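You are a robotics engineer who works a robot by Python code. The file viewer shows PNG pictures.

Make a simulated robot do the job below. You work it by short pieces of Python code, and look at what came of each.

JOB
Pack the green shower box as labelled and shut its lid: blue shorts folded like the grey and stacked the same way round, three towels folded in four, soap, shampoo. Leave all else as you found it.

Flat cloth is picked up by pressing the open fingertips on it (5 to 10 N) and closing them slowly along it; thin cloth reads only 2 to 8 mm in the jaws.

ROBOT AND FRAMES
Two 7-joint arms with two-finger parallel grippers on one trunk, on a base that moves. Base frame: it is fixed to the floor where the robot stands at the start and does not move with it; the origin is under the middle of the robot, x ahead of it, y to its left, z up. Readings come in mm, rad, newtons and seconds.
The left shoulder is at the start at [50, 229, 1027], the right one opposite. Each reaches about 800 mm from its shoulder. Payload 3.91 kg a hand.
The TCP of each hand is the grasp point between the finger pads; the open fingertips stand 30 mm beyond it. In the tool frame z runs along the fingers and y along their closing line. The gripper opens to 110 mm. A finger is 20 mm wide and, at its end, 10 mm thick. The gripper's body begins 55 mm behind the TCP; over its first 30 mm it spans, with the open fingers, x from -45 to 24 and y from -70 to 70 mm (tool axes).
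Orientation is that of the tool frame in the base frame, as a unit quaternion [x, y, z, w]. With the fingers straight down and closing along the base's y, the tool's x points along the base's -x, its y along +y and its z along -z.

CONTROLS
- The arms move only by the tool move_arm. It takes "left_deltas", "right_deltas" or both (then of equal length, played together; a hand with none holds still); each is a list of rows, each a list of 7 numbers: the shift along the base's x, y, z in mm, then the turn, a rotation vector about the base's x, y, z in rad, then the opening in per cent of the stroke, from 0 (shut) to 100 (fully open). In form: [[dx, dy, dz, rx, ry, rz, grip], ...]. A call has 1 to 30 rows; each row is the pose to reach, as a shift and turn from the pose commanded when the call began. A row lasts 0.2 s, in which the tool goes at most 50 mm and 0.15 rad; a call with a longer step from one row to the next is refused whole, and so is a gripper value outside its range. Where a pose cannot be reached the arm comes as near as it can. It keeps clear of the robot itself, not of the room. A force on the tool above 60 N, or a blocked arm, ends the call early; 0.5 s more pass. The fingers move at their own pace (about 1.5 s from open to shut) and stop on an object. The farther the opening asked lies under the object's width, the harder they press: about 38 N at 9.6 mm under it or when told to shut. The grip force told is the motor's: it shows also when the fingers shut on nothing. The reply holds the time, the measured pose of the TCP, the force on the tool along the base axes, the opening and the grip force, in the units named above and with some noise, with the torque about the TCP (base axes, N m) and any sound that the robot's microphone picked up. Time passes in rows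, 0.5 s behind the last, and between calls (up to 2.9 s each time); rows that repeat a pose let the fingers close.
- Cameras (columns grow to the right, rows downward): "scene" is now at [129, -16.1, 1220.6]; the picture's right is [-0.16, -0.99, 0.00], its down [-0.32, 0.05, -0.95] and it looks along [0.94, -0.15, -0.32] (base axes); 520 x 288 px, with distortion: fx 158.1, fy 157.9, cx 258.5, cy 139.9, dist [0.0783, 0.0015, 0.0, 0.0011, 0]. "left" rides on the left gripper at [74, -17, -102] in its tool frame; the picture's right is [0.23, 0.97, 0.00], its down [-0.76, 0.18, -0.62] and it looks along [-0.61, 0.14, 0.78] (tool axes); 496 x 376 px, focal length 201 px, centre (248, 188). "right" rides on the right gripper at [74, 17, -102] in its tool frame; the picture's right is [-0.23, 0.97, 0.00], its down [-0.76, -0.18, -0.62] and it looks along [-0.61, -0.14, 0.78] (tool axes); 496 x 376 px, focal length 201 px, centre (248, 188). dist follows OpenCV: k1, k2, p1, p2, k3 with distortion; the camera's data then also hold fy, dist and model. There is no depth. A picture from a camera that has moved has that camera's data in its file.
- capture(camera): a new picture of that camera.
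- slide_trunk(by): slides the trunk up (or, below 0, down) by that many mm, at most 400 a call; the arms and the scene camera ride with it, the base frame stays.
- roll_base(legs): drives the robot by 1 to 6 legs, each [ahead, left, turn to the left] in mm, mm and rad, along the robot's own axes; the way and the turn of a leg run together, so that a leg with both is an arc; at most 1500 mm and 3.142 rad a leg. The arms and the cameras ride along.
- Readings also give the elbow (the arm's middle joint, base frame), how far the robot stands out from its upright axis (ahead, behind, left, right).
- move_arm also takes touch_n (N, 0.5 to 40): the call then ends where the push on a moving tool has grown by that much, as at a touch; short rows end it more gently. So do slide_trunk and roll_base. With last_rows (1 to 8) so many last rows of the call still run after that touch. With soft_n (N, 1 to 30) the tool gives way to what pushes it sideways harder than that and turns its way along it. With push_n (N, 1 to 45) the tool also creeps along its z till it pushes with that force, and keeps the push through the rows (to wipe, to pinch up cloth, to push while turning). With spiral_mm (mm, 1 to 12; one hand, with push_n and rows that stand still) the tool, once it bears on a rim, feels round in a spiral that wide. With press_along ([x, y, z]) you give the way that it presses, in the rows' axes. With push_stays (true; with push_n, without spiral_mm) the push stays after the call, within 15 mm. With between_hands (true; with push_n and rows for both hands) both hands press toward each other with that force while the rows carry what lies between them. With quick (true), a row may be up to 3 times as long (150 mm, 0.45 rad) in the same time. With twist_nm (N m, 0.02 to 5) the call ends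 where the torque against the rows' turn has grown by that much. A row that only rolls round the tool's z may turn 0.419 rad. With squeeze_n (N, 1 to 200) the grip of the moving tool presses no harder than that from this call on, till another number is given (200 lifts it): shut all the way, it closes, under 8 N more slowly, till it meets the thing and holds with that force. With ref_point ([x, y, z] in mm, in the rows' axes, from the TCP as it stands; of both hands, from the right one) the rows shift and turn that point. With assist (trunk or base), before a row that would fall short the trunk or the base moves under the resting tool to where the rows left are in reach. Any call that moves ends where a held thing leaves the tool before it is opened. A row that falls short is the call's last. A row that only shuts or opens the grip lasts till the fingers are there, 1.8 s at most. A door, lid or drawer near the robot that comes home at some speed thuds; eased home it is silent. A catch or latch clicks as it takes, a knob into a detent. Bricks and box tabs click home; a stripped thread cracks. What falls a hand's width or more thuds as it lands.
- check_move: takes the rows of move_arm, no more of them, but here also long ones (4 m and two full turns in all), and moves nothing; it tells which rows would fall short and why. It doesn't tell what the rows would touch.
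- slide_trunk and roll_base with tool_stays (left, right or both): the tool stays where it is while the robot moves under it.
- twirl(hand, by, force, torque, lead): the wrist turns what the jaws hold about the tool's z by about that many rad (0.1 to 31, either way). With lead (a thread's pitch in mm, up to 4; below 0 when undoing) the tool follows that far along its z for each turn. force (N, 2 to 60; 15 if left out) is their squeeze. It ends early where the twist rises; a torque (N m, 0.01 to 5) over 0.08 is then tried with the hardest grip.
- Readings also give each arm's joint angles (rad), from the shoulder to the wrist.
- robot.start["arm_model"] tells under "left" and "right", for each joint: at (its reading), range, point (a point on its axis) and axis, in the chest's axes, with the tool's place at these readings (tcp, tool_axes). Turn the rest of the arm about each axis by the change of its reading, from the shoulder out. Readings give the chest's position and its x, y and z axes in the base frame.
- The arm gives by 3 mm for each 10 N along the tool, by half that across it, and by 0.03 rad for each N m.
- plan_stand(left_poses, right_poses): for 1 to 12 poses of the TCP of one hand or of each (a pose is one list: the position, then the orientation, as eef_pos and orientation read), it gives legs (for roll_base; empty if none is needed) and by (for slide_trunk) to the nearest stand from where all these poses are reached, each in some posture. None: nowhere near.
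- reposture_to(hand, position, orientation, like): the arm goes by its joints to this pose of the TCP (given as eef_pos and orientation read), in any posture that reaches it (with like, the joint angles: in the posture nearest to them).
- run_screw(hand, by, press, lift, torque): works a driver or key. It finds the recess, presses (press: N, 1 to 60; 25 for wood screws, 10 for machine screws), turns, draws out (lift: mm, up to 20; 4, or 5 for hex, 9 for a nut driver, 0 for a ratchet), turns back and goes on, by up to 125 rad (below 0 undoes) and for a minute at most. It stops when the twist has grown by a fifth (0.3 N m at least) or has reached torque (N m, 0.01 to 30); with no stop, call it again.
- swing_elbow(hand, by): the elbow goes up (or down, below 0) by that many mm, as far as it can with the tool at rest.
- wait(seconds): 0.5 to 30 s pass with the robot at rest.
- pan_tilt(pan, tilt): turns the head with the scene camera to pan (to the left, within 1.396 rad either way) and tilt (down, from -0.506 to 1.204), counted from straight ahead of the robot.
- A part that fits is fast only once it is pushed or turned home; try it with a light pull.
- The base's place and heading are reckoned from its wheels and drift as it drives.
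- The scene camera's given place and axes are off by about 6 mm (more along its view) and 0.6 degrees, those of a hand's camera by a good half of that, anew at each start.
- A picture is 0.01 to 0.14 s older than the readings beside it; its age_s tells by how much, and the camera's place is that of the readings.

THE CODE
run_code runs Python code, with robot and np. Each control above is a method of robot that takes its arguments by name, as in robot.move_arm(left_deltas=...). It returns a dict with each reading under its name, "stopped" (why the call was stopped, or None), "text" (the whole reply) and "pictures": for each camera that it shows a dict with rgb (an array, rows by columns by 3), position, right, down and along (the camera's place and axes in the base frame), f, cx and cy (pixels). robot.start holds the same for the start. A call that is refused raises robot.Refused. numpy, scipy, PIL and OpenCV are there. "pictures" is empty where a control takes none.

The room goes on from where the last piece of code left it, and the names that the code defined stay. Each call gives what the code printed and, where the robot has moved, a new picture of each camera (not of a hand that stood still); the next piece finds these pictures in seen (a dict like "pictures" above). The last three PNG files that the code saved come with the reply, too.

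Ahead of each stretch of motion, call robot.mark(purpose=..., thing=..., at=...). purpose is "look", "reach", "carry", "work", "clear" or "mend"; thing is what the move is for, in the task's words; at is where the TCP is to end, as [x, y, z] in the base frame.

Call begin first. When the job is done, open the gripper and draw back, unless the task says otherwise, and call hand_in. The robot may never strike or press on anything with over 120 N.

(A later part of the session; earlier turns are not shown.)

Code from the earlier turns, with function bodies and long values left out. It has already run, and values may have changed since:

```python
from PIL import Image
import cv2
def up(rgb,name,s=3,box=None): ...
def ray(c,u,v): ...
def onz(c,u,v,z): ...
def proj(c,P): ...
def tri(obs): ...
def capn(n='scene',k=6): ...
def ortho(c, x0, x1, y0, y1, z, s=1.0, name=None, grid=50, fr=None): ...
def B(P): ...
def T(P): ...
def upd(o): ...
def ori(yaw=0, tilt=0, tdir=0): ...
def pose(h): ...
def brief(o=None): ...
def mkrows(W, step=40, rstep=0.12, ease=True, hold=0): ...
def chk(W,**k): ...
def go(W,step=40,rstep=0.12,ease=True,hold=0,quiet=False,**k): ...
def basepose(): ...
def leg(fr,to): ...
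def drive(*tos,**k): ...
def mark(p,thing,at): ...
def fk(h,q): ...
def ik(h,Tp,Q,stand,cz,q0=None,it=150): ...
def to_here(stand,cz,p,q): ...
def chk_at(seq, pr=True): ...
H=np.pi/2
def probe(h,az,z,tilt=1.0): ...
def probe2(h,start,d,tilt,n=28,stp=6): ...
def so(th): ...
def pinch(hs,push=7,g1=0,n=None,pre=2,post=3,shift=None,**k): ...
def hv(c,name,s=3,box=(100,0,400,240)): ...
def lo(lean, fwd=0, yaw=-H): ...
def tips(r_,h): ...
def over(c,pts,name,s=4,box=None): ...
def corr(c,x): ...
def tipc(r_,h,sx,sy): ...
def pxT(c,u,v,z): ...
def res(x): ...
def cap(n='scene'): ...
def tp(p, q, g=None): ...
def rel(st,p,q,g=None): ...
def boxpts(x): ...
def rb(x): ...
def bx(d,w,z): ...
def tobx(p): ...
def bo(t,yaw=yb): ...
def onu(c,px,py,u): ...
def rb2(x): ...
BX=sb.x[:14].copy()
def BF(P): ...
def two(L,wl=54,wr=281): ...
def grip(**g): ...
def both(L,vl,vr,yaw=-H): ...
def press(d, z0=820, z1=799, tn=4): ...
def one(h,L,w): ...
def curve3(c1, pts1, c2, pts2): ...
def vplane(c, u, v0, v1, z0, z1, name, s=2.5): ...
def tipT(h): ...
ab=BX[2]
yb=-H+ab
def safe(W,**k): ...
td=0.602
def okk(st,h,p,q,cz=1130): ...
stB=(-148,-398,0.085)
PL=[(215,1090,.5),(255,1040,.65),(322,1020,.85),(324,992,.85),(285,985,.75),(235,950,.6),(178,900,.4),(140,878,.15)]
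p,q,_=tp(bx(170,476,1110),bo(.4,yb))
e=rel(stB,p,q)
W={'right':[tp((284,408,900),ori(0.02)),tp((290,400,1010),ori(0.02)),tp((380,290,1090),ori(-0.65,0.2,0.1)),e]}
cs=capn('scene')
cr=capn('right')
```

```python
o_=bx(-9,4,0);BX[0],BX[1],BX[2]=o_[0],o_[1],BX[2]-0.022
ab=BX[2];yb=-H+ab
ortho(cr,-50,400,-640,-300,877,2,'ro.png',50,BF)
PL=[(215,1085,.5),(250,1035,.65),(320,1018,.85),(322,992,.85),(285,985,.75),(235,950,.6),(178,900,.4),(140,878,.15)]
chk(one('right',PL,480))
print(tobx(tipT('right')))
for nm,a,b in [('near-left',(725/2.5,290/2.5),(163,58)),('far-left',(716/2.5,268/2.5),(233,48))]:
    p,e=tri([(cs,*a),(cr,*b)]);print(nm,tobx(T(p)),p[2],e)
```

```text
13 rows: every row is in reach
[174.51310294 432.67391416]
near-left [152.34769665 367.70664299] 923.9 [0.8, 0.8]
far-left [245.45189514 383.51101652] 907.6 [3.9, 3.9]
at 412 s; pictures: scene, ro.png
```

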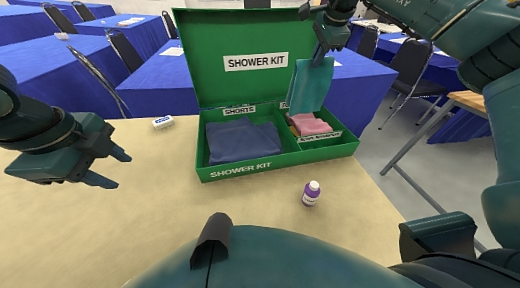

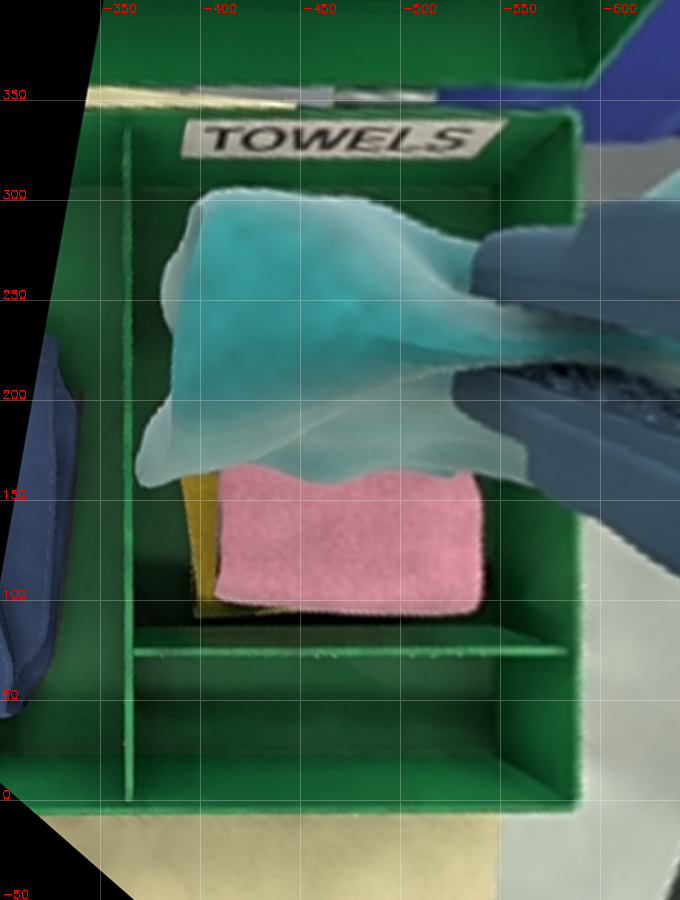

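```python
PL=[(210,1085,.48),(238,1040,.6),(320,1024,.85),(323,996,.85)]
mark('carry','teal towel',tp(bx(140,478,878),bo(.15,yb))[0])
safe(one('right',PL,478),step=20)
cs=capn('scene');up(cs['rgb'],'s.png',6,(260,50,400,170))
cr=capn('right');up(cr['rgb'],'r.png',2)
ortho(cr,50,380,-600,-350,820,3,'ro.png',50,BF)
```

```text
13 rows: every row is in reach
t=414.6 stopped=None
 left T[ 203.1  -96.2 1014.2] z-axis[ 0.2  -0.03 -0.98] yaw -1.69 F[-0.2, -0.1, 0.3] gap 50.6 gf 0.0 elbowT[   2.  157. 1156.] j[ 1.74  1.12 -1.49  2.24  1.61 -1.58 -0.65]
 right T[ 602.9 -679.8 1015.3] z-axis[ 0.75  0.04 -0.66] yaw -1.51 F[-0.6, 0.1, -1.0] gap 8.3 gf 37.7 elbowT[ 167. -750. 1123.] j[ 1.54  0.72 -1.44  0.92 -1.88  0.82 -1.27]
 base T[-161.5 -355.6] 0.075 chest z 1129 
 right joints allow a turn about the tool's z of: [4.363, -1.745]
at 415 s; pictures: scene, right, s.png, r.png, ro.png
```

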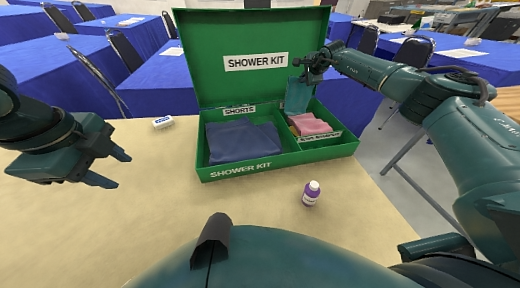

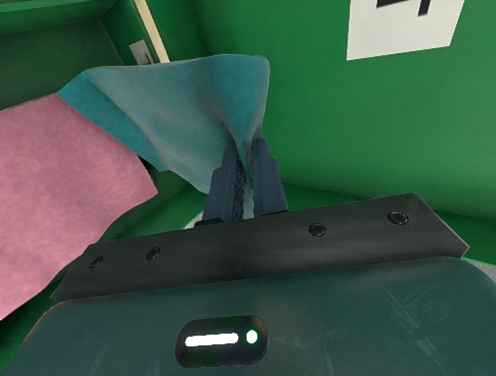

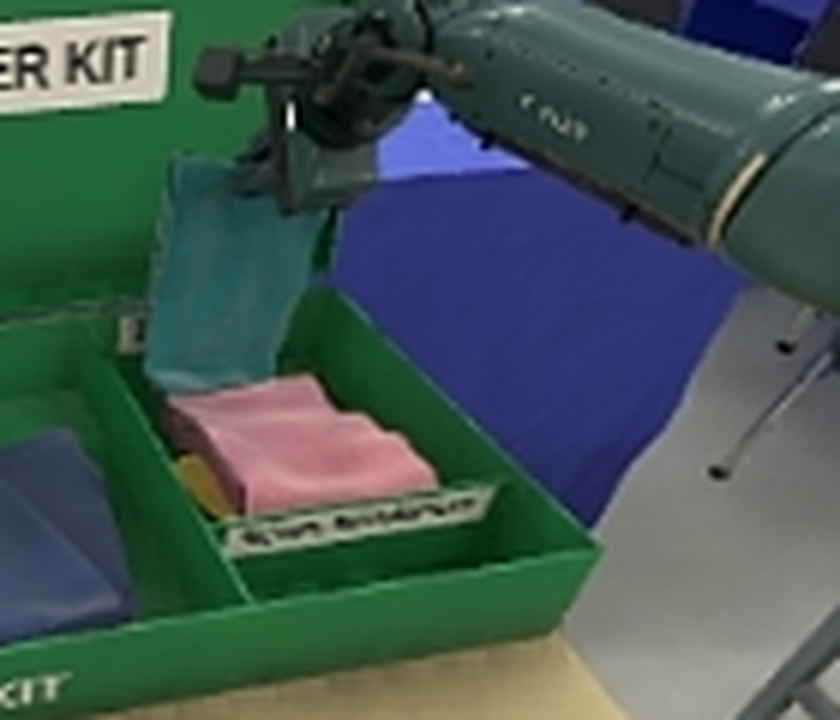

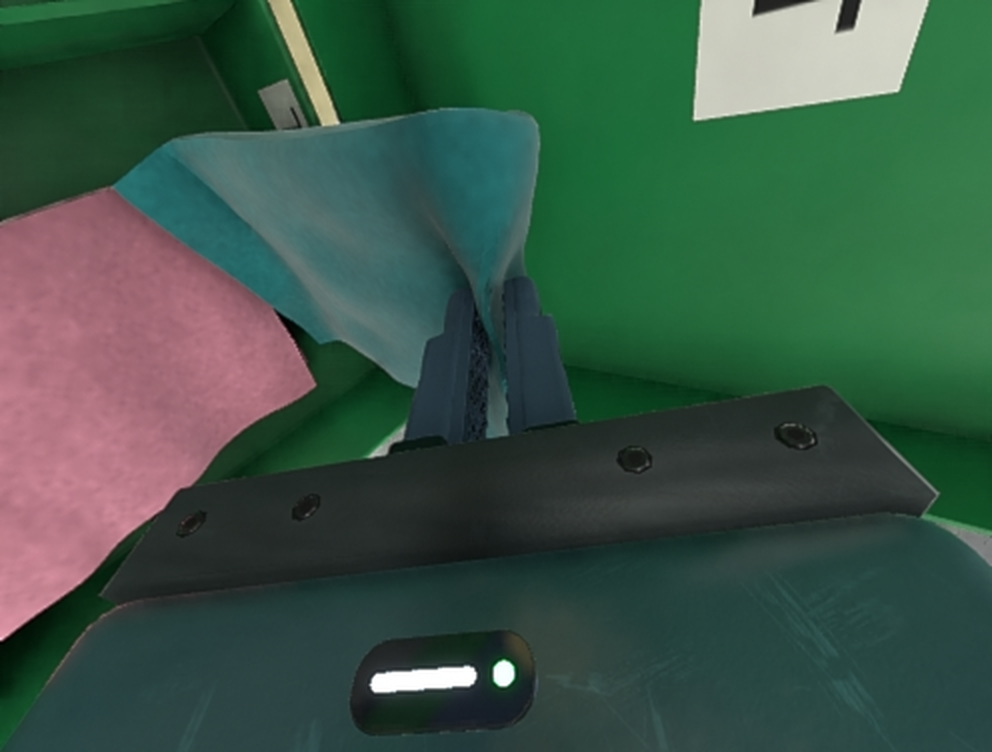

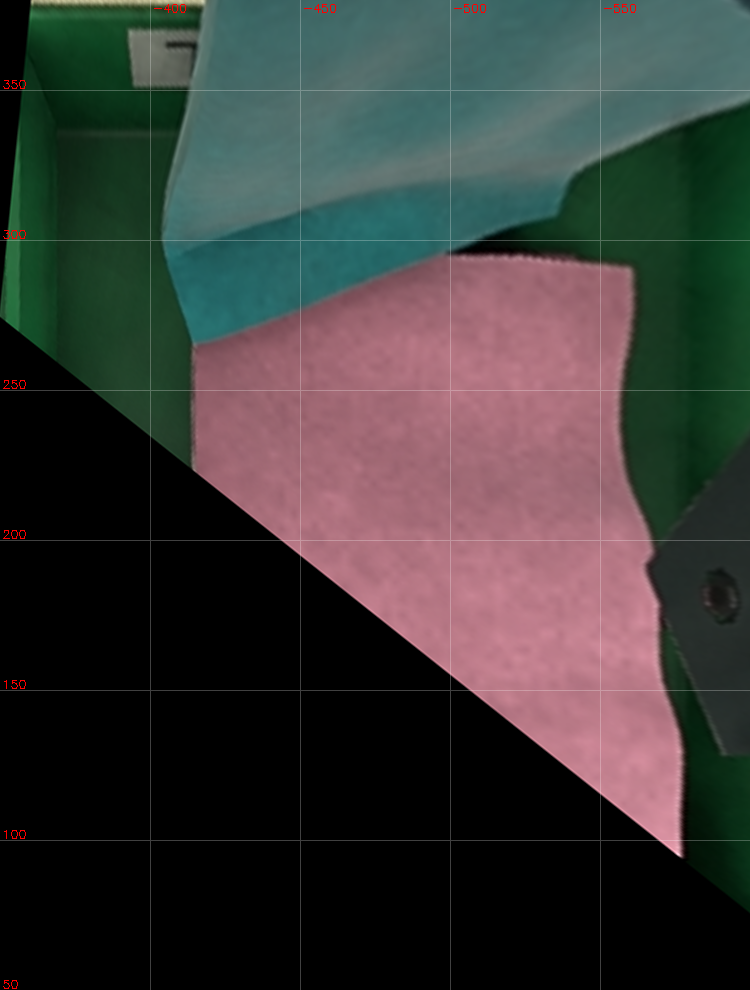

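```python
mark('mend','teal towel',tp(bx(335,480,1036),bo(.85,yb))[0])
safe(one('right',[(335,1036,.85)],480),step=15)
cs=capn('scene');up(cs['rgb'],'s.png',8,(270,60,380,150))
cr=capn('right');up(cr['rgb'],'r.png',3,(0,0,330,260))
ortho(cr,200,380,-600,-350,835,3,'ro.png',50,BF)
```

```text
4 rows: every row is in reach
t=415.7 stopped=None
 left T[ 203.   -96.3 1014.2] z-axis[ 0.2  -0.03 -0.98] yaw -1.69 F[-0.4, 0.1, 0.2] gap 50.6 gf 0.1 elbowT[   2.  157. 1156.] j[ 1.74  1.12 -1.49  2.24  1.61 -1.58 -0.65]
 right T[ 614.  -681.7 1056.3] z-axis[ 0.75  0.05 -0.66] yaw -1.51 F[-0.5, -0.1, -1.2] gap 8.3 gf 38.4 elbowT[ 177. -734. 1140.] j[ 1.6   0.65 -1.41  0.79 -1.82  0.88 -1.39]
 base T[-161.5 -355.6] 0.075 chest z 1129 
 right joints allow a turn about the tool's z of: [4.363, -1.571]
at 416 s; pictures: scene, right, s.png, r.png, ro.png
```

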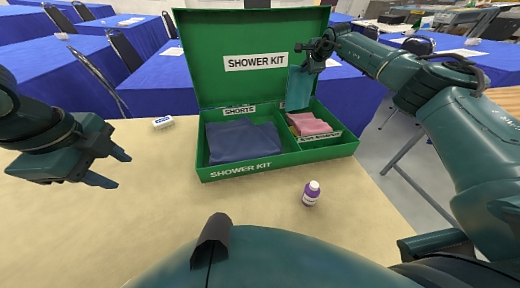

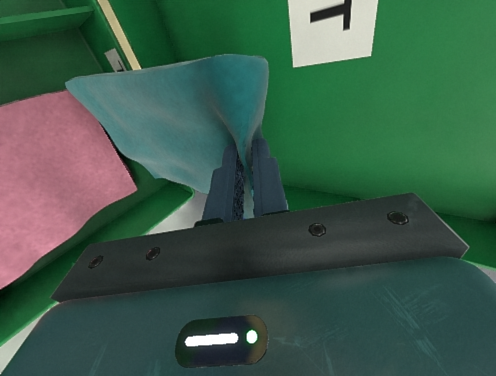

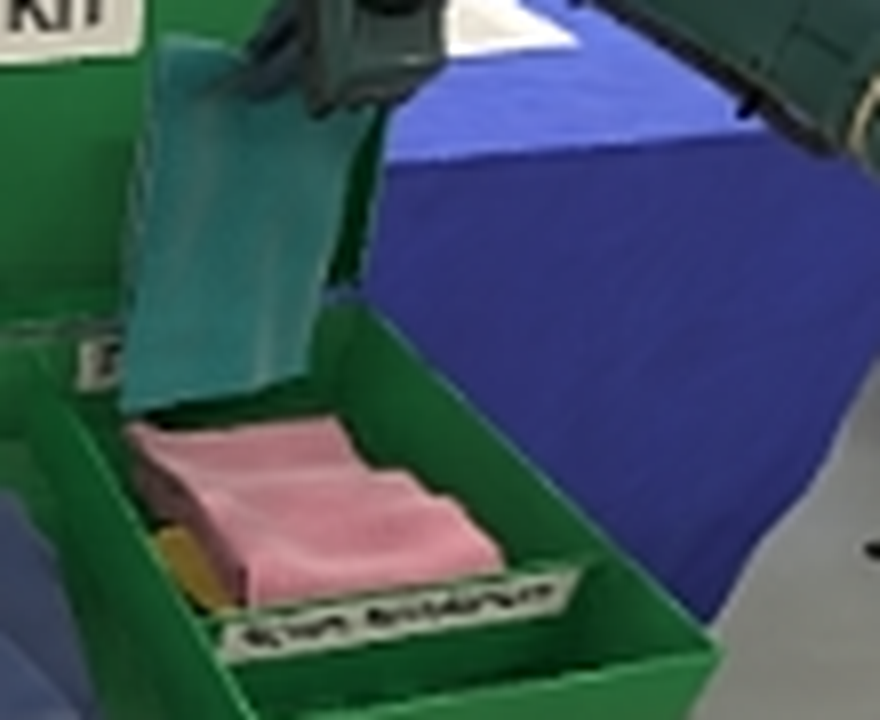

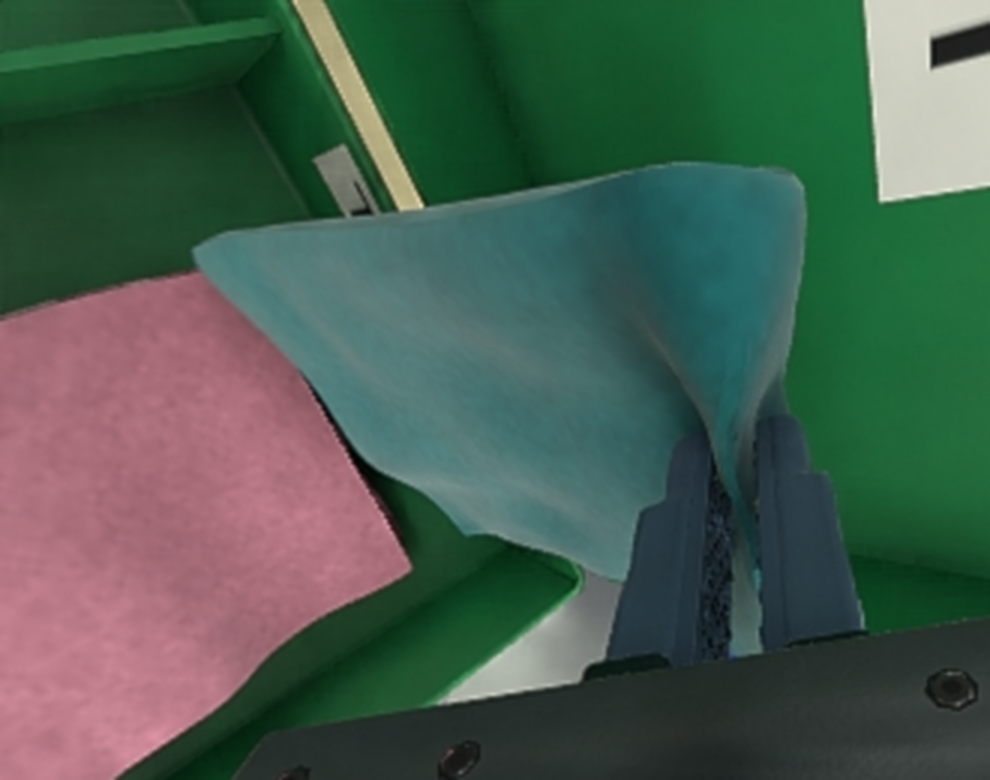

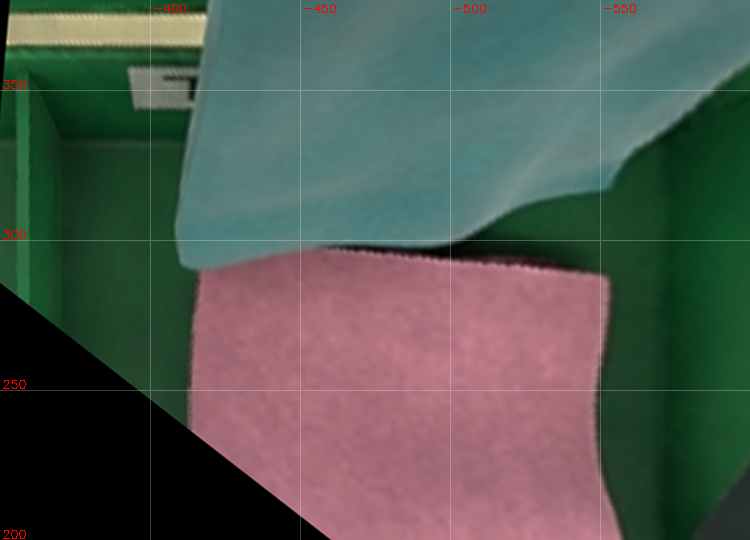

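```python
mark('carry','teal towel',tp(bx(122,478,880),bo(.15,yb))[0])
safe(one('right',[(331,1020,.84),(295,1012,.76),(245,1000,.62)],479),step=15)
cs=capn('scene');up(cs['rgb'],'s.png',8,(270,60,380,150))
cr=capn('right');up(cr['rgb'],'r.png',3,(0,0,330,260))
```

```text
8 rows: every row is in reach
t=418.0 stopped=None
 left T[ 203.   -96.2 1014.2] z-axis[ 0.2  -0.03 -0.98] yaw -1.69 F[-0.3, 0.0, 0.2] gap 50.6 gf 0.1 elbowT[   2.  157. 1156.] j[ 1.74  1.12 -1.49  2.24  1.61 -1.58 -0.65]
 right T[ 530.3 -686.6 1024.1] z-axis[ 0.58  0.03 -0.81] yaw -1.51 F[-0.5, 0.1, -1.1] gap 8.3 gf 38.1 elbowT[ 137. -788. 1138.] j[ 1.6   0.87 -1.45  1.19 -1.82  1.12 -1.2 ]
 base T[-161.4 -355.6] 0.075 chest z 1129 
 right joints allow a turn about the tool's z of: [4.189, -1.745]
at 418 s; pictures: scene, right, s.png, r.png
```

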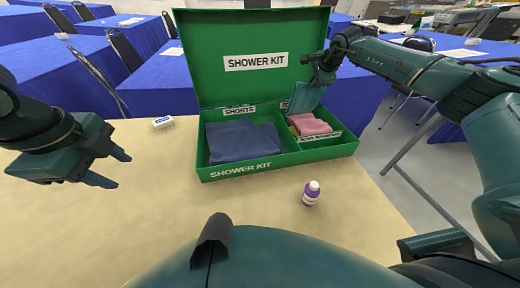

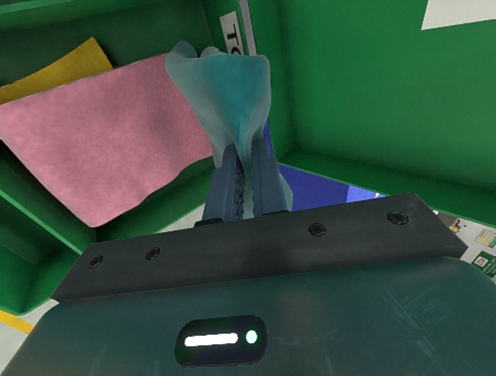

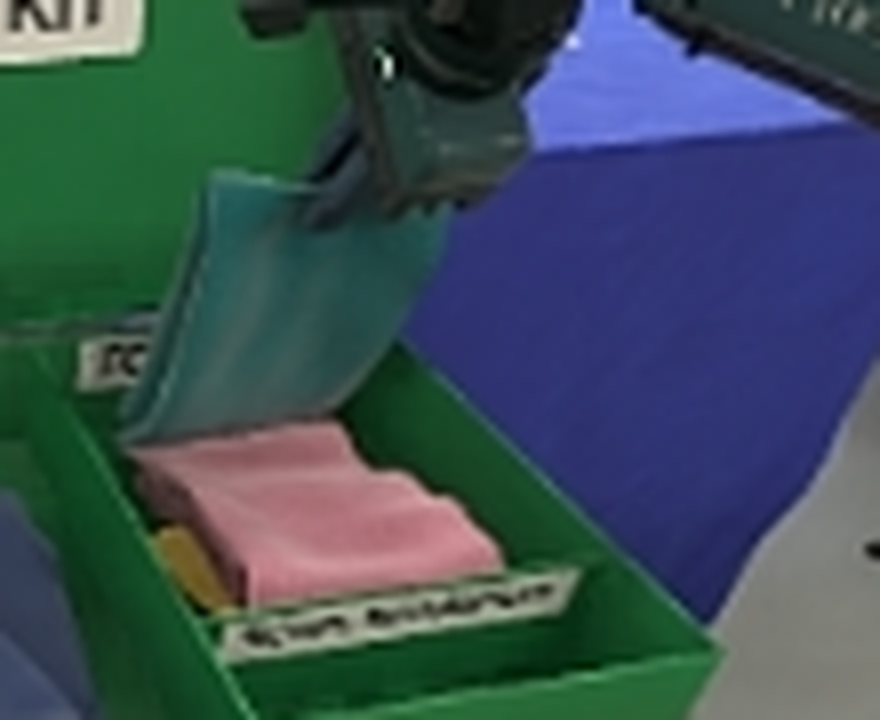

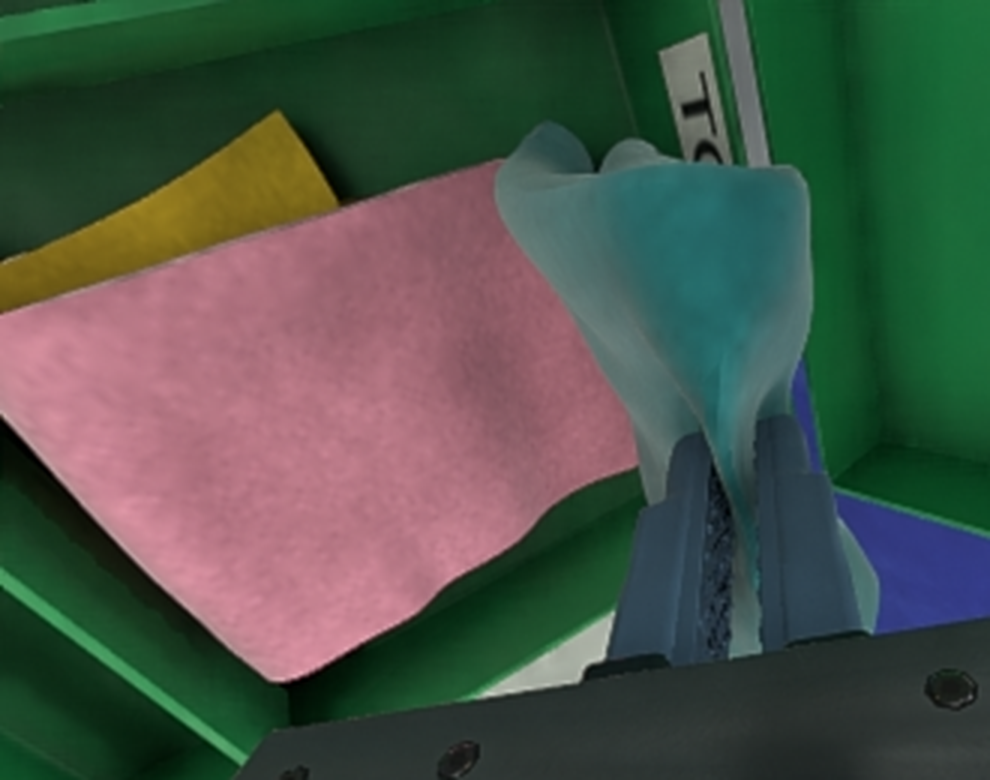

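```python
safe(one('right',[(198,955,.5),(152,905,.3),(122,876,.15)],479),step=18,touch_n=6)
cs=capn('scene');up(cs['rgb'],'s.png',8,(270,70,380,160))
cr=capn('right');up(cr['rgb'],'r.png',2)
print(tobx(tipT('right')),tipT('right')[2])
```

```text
10 rows: every row is in reach
t=426.0 stopped=None
 left T[ 203.1  -96.2 1014.2] z-axis[ 0.2  -0.03 -0.98] yaw -1.69 F[-0.2, 0.2, 0.0] gap 50.6 gf 0.1 elbowT[   2.  157. 1156.] j[ 1.74  1.12 -1.49  2.24  1.61 -1.58 -0.65]
 right T[ 420.8 -691.8  906.1] z-axis[ 0.15  0.01 -0.99] yaw -1.51 F[0.5, -0.3, 0.0] gap 8.0 gf 37.4 elbowT[ 117. -809. 1114.] j[ 1.49  0.97 -1.56  1.35 -1.66  1.37 -1.16]
 base T[-161.4 -355.6] 0.075 chest z 1129 
 right joints allow a turn about the tool's z of: [4.189, -1.745]
[122.55810837 478.32186577] 876.4194901586959
at 426 s; pictures: scene, right, s.png, r.png
```

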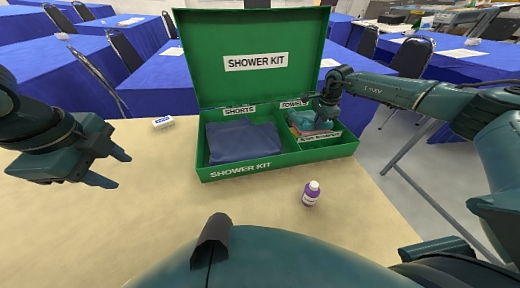

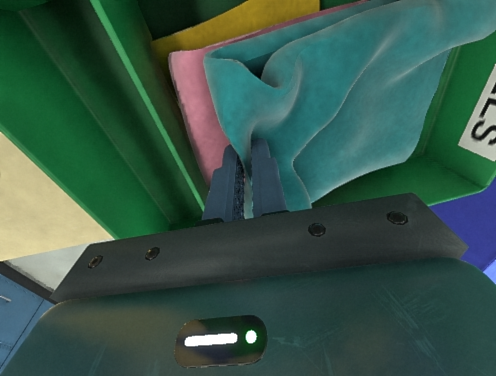

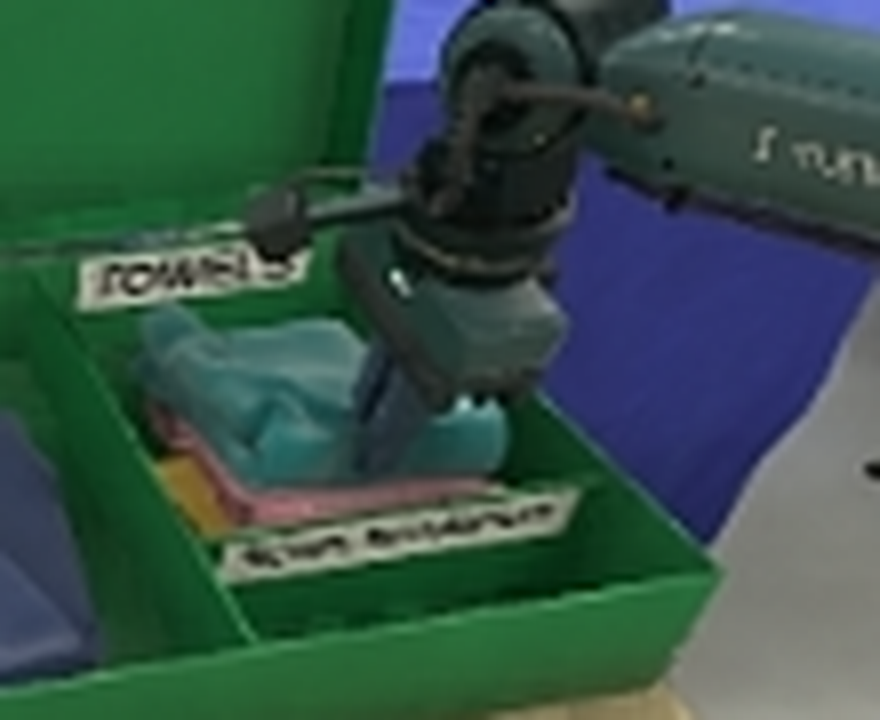

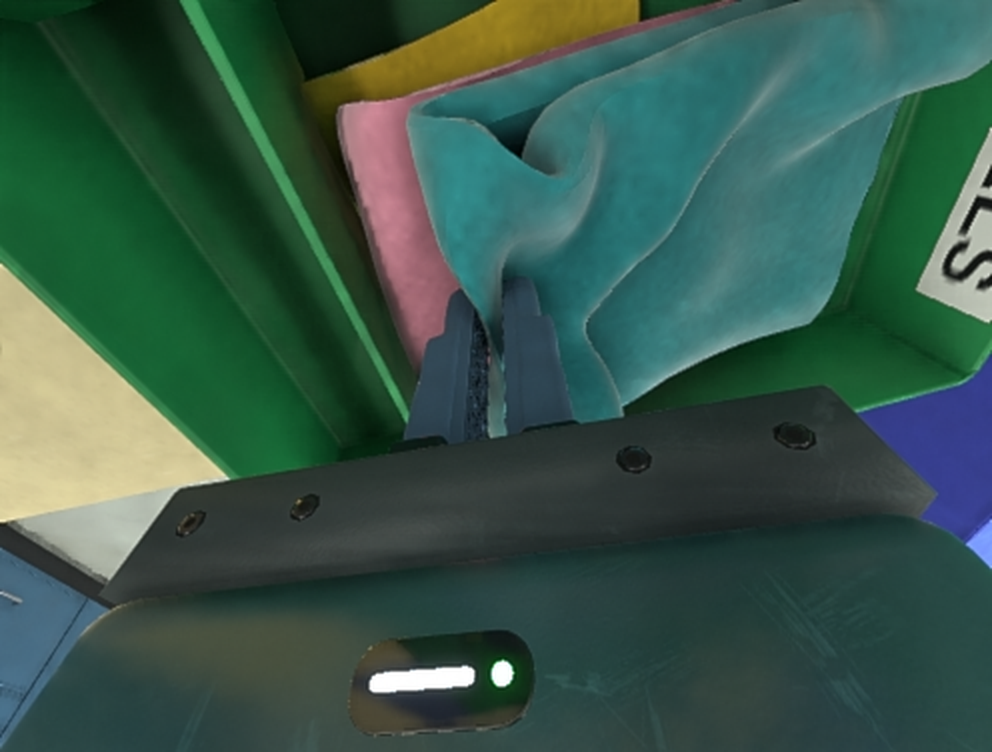

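```python
ortho(cr,50,380,-600,-350,860,3,'ro.png',50,BF)
cs=capn('scene',16);up(cs['rgb'],'s.png',16,(280,100,340,142))
for nm,a,b in [('far-right',(345,322),(812,322)),('kink',(262,395),(600,115)),('fold-left',(228,470),(410,112)),('pinkFL',(228,497),(342,105))]:
    p,e=tri([(cs,270+a[0]/8,70+a[1]/8),(cr,b[0]/2,b[1]/2)]);print(nm,tobx(T(p)),p[2],e)
```

```text
far-right [293.49715091 562.22009127] 835.5 [1.7, 1.7]
kink [158.4939645  428.09541174] 894.2 [2.2, 2.2]
fold-left [118.70416658 407.704679  ] 876.4 [8.9, 8.9]
pinkFL [101.96646735 401.64749941] 873.3 [9.4, 9.4]
at 426 s; pictures: ro.png, s.png
```

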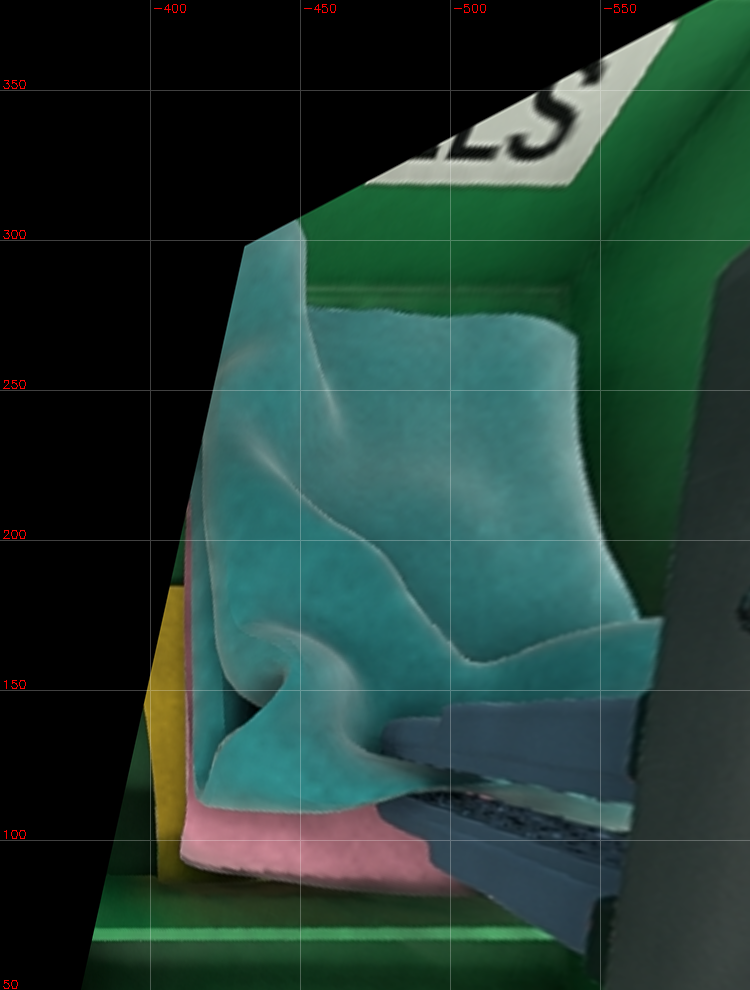

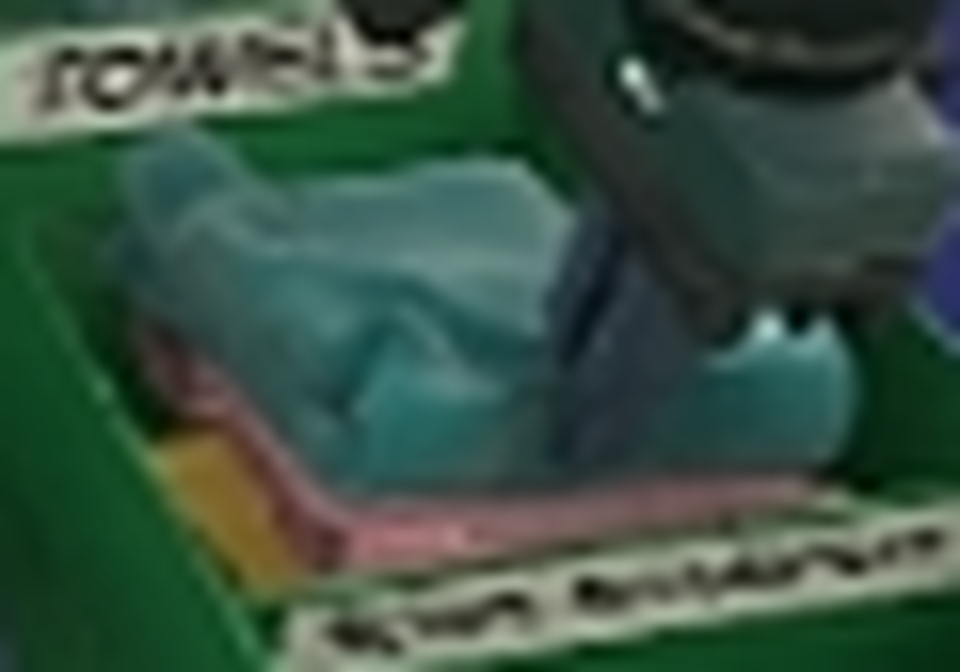

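```python
safe(one('right',[(112,884,.35),(105,880,.5)],479),step=10,touch_n=6)
cs=capn('scene',8);up(cs['rgb'],'s.png',14,(280,100,345,145))
cr=capn('right');up(cr['rgb'],'r.png',2)
print(tobx(tipT('right')),tipT('right')[2])
```

```text
5 rows: every row is in reach
t=427.9 stopped=None
 left T[ 203.   -96.3 1014.2] z-axis[ 0.2  -0.03 -0.98] yaw -1.69 F[-0.4, 0.2, 0.1] gap 50.6 gf 0.0 elbowT[   2.  157. 1156.] j[ 1.74  1.12 -1.49  2.24  1.61 -1.58 -0.65]
 right T[ 393.3 -694.9  906. ] z-axis[ 0.48  0.03 -0.88] yaw -1.51 F[0.5, -0.5, -0.8] gap 7.7 gf 35.9 elbowT[  48. -856. 1110.] j[ 1.41  1.23 -1.55  1.77 -1.94  1.04 -0.92]
 base T[-161.4 -355.6] 0.075 chest z 1129 
 right joints allow a turn about the tool's z of: [4.014, -2.094]
[104.81447722 479.68690144] 879.6411687035651
at 428 s; pictures: scene, right, s.png, r.png
```

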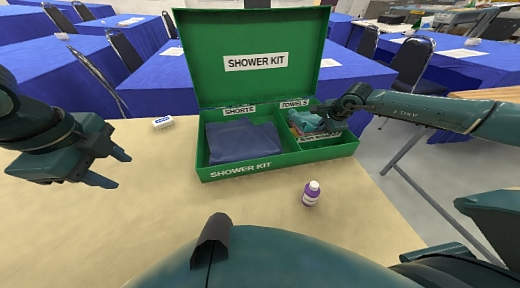

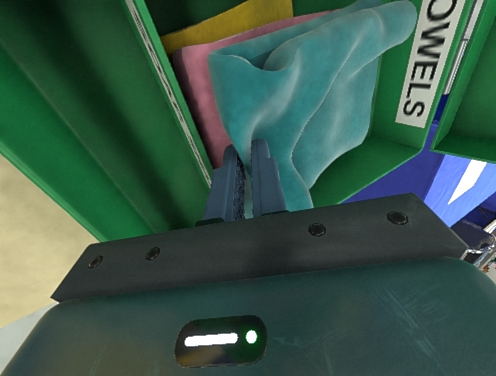

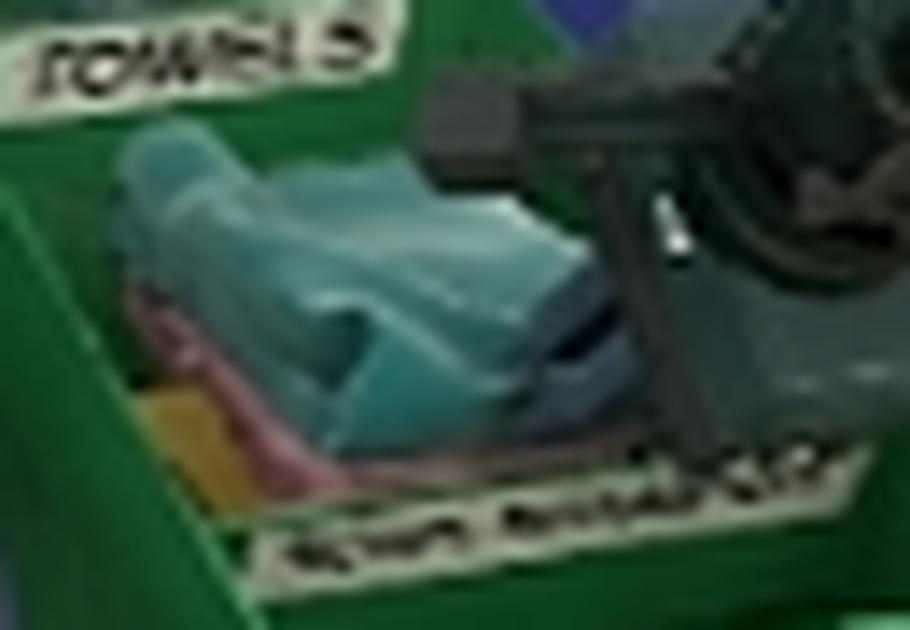

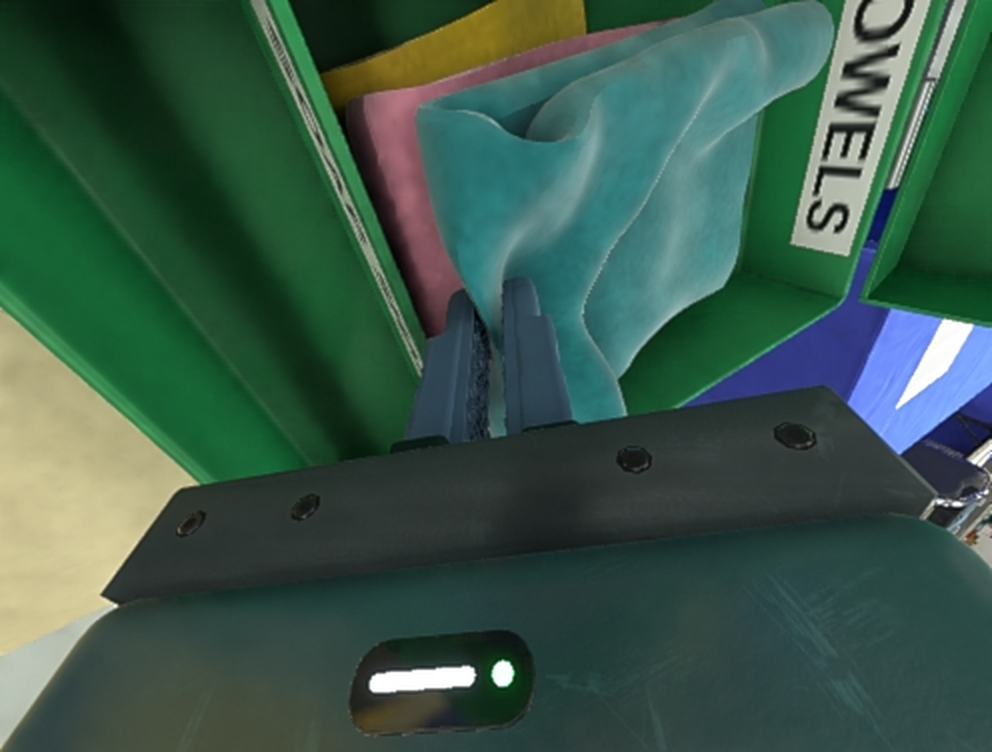

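```python
mark('clear','teal towel',tp(bx(170,480,1000),bo(.2,yb))[0])
grip(right=22)
safe({'right':[tp(bx(98,479,920),bo(.4,yb),24),tp(bx(170,470,1010),bo(.2,yb),40)]},step=30)
cs=capn('scene',12);up(cs['rgb'],'s.png',14,(280,100,345,145))
cr=capn('right');up(cr['rgb'],'r.png',3,(70,0,400,240))
ortho(cr,50,360,-600,-350,865,3,'ro.png',50,BF)
```

```text
7 rows: every row is in reach
t=430.8 stopped=None
 left T[ 203.   -96.4 1014.2] z-axis[ 0.2  -0.03 -0.98] yaw -1.69 F[-0.2, 0.3, 0.1] gap 50.6 gf 0.1 elbowT[   2.  157. 1156.] j[ 1.74  1.12 -1.49  2.24  1.61 -1.58 -0.65]
 right T[ 465.4 -681.3 1039.9] z-axis[ 0.2   0.01 -0.98] yaw -1.51 F[-0.2, -0.1, -0.2] gap 42.6 gf 0.1 elbowT[ 147. -774. 1163.] j[ 1.71  0.81 -1.49  1.11 -1.63  1.59 -1.26]
 base T[-161.5 -355.6] 0.075 chest z 1129 
 right joints allow a turn about the tool's z of: [4.189, -1.745]
at 431 s; pictures: scene, right, s.png, r.png, ro.png
```

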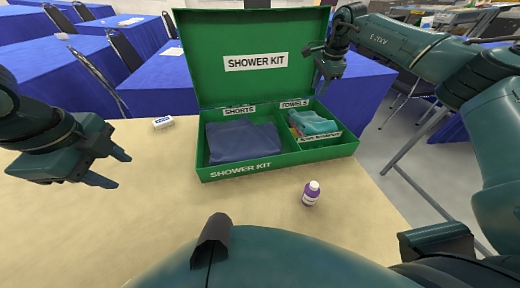

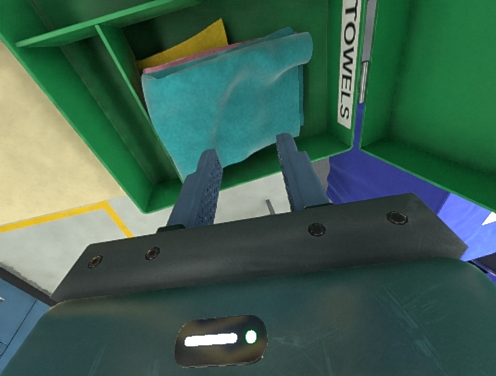

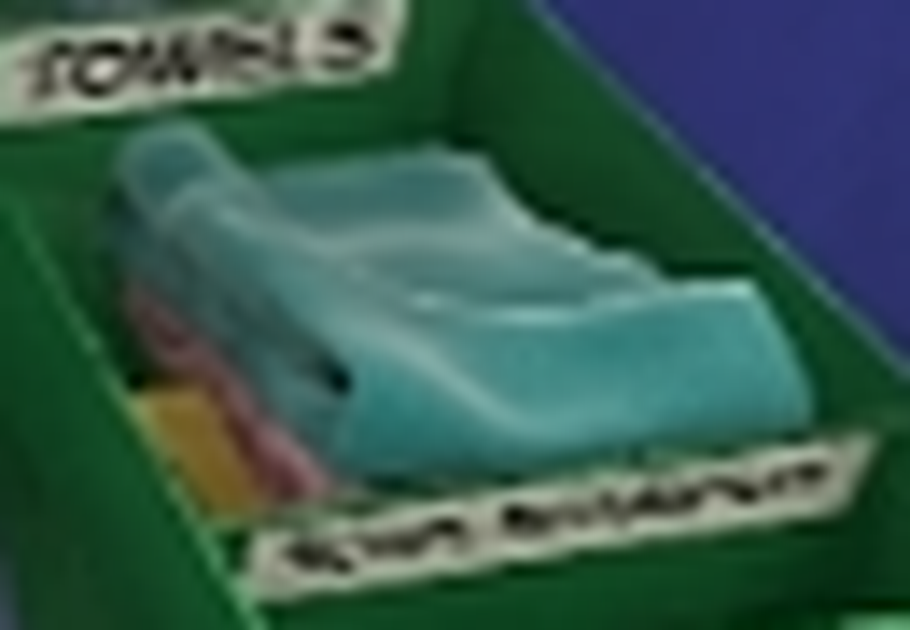

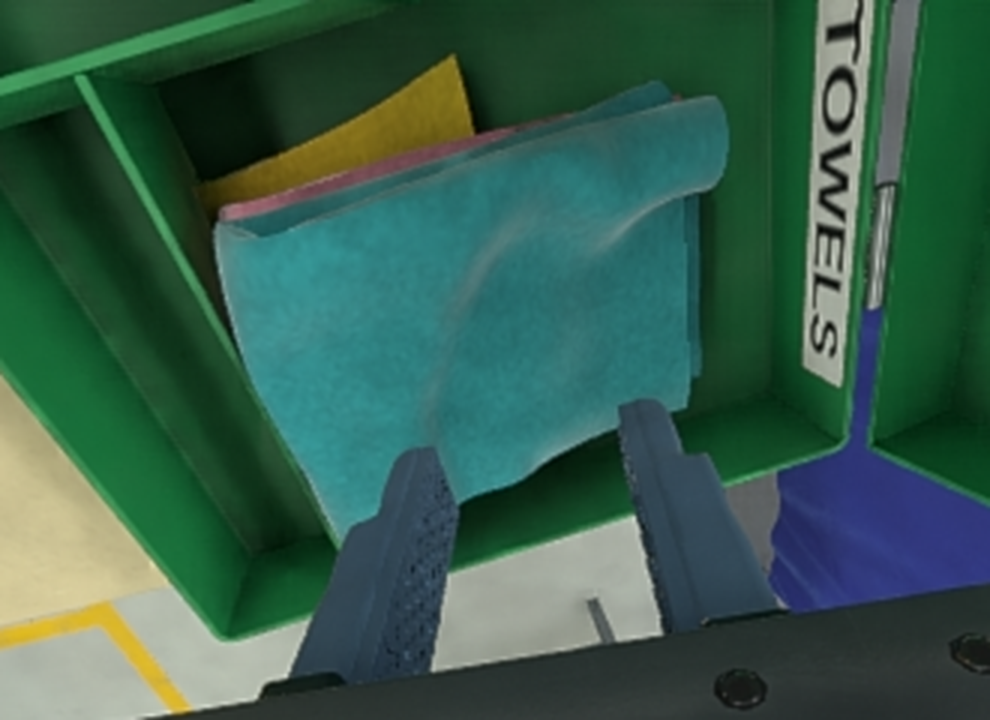

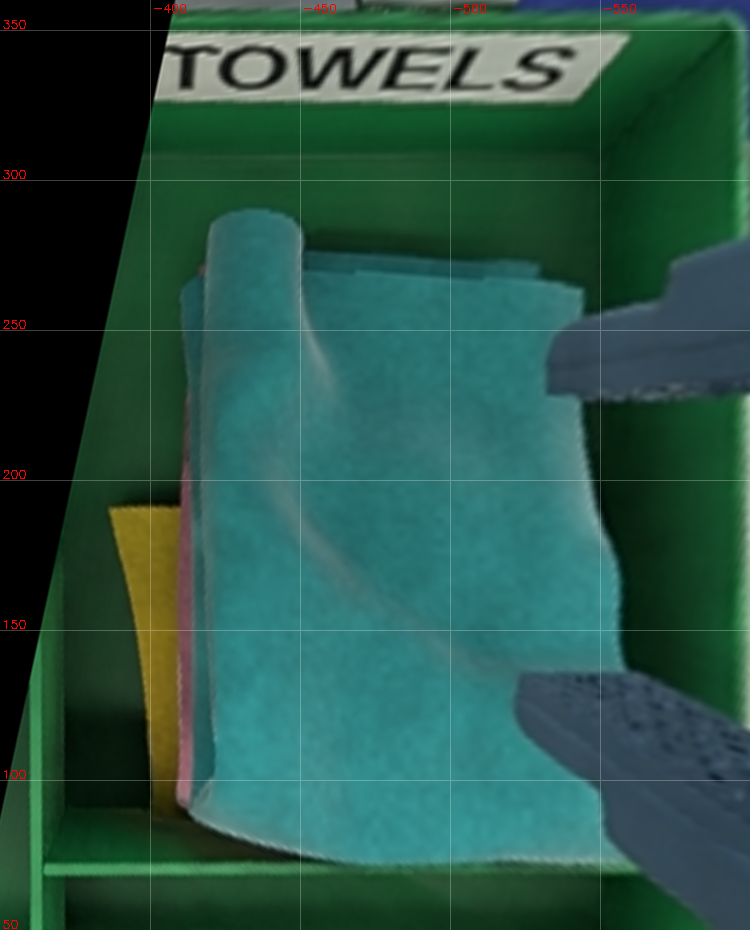

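```python
for nm,a,b in [('far-right',(484,158),(688,408)),('tube end top',(165,120),(728,140)),('fold-left',(345,455),(217,225)),('low far-left',(105,232),(660,85))]:
    p,e=tri([(cs,280+a[0]/14-.5,100+a[1]/14-.5),(cr,70+b[0]/3-.5,b[1]/3-.5)]);print(nm,tobx(T(p)),p[2],e)
up(cs['rgb'],'s.png',22,(292,172,332,214))
# lid model points over the picture
im=cv2.resize(cs['rgb'],None,fx=3,fy=3,interpolation=cv2.INTER_CUBIC)
for k,p in boxpts(BX).items():
    x,y=proj(cs,B(p))[0]*3+1;cv2.circle(im,(int(x),int(y)),3,(255,0,0),1)
Image.fromarray(im[0:620,440:1160]).resize((1080,930)).save('m.png')
up(capn('left')['rgb'],'l.png',4,(296,120,496,300))
```

```text
far-right [271.71441848 553.18169716] 846.5 [1.1, 1.1]
tube end top [288.83129461 434.69468288] 868.5 [0.6, 0.6]
fold-left [ 93.48631729 411.70468862] 880.4 [1.2, 1.2]
low far-left [276.11572982 412.61993686] 833.1 [0.4, 0.4]
at 431 s; pictures: s.png, m.png, l.png
```

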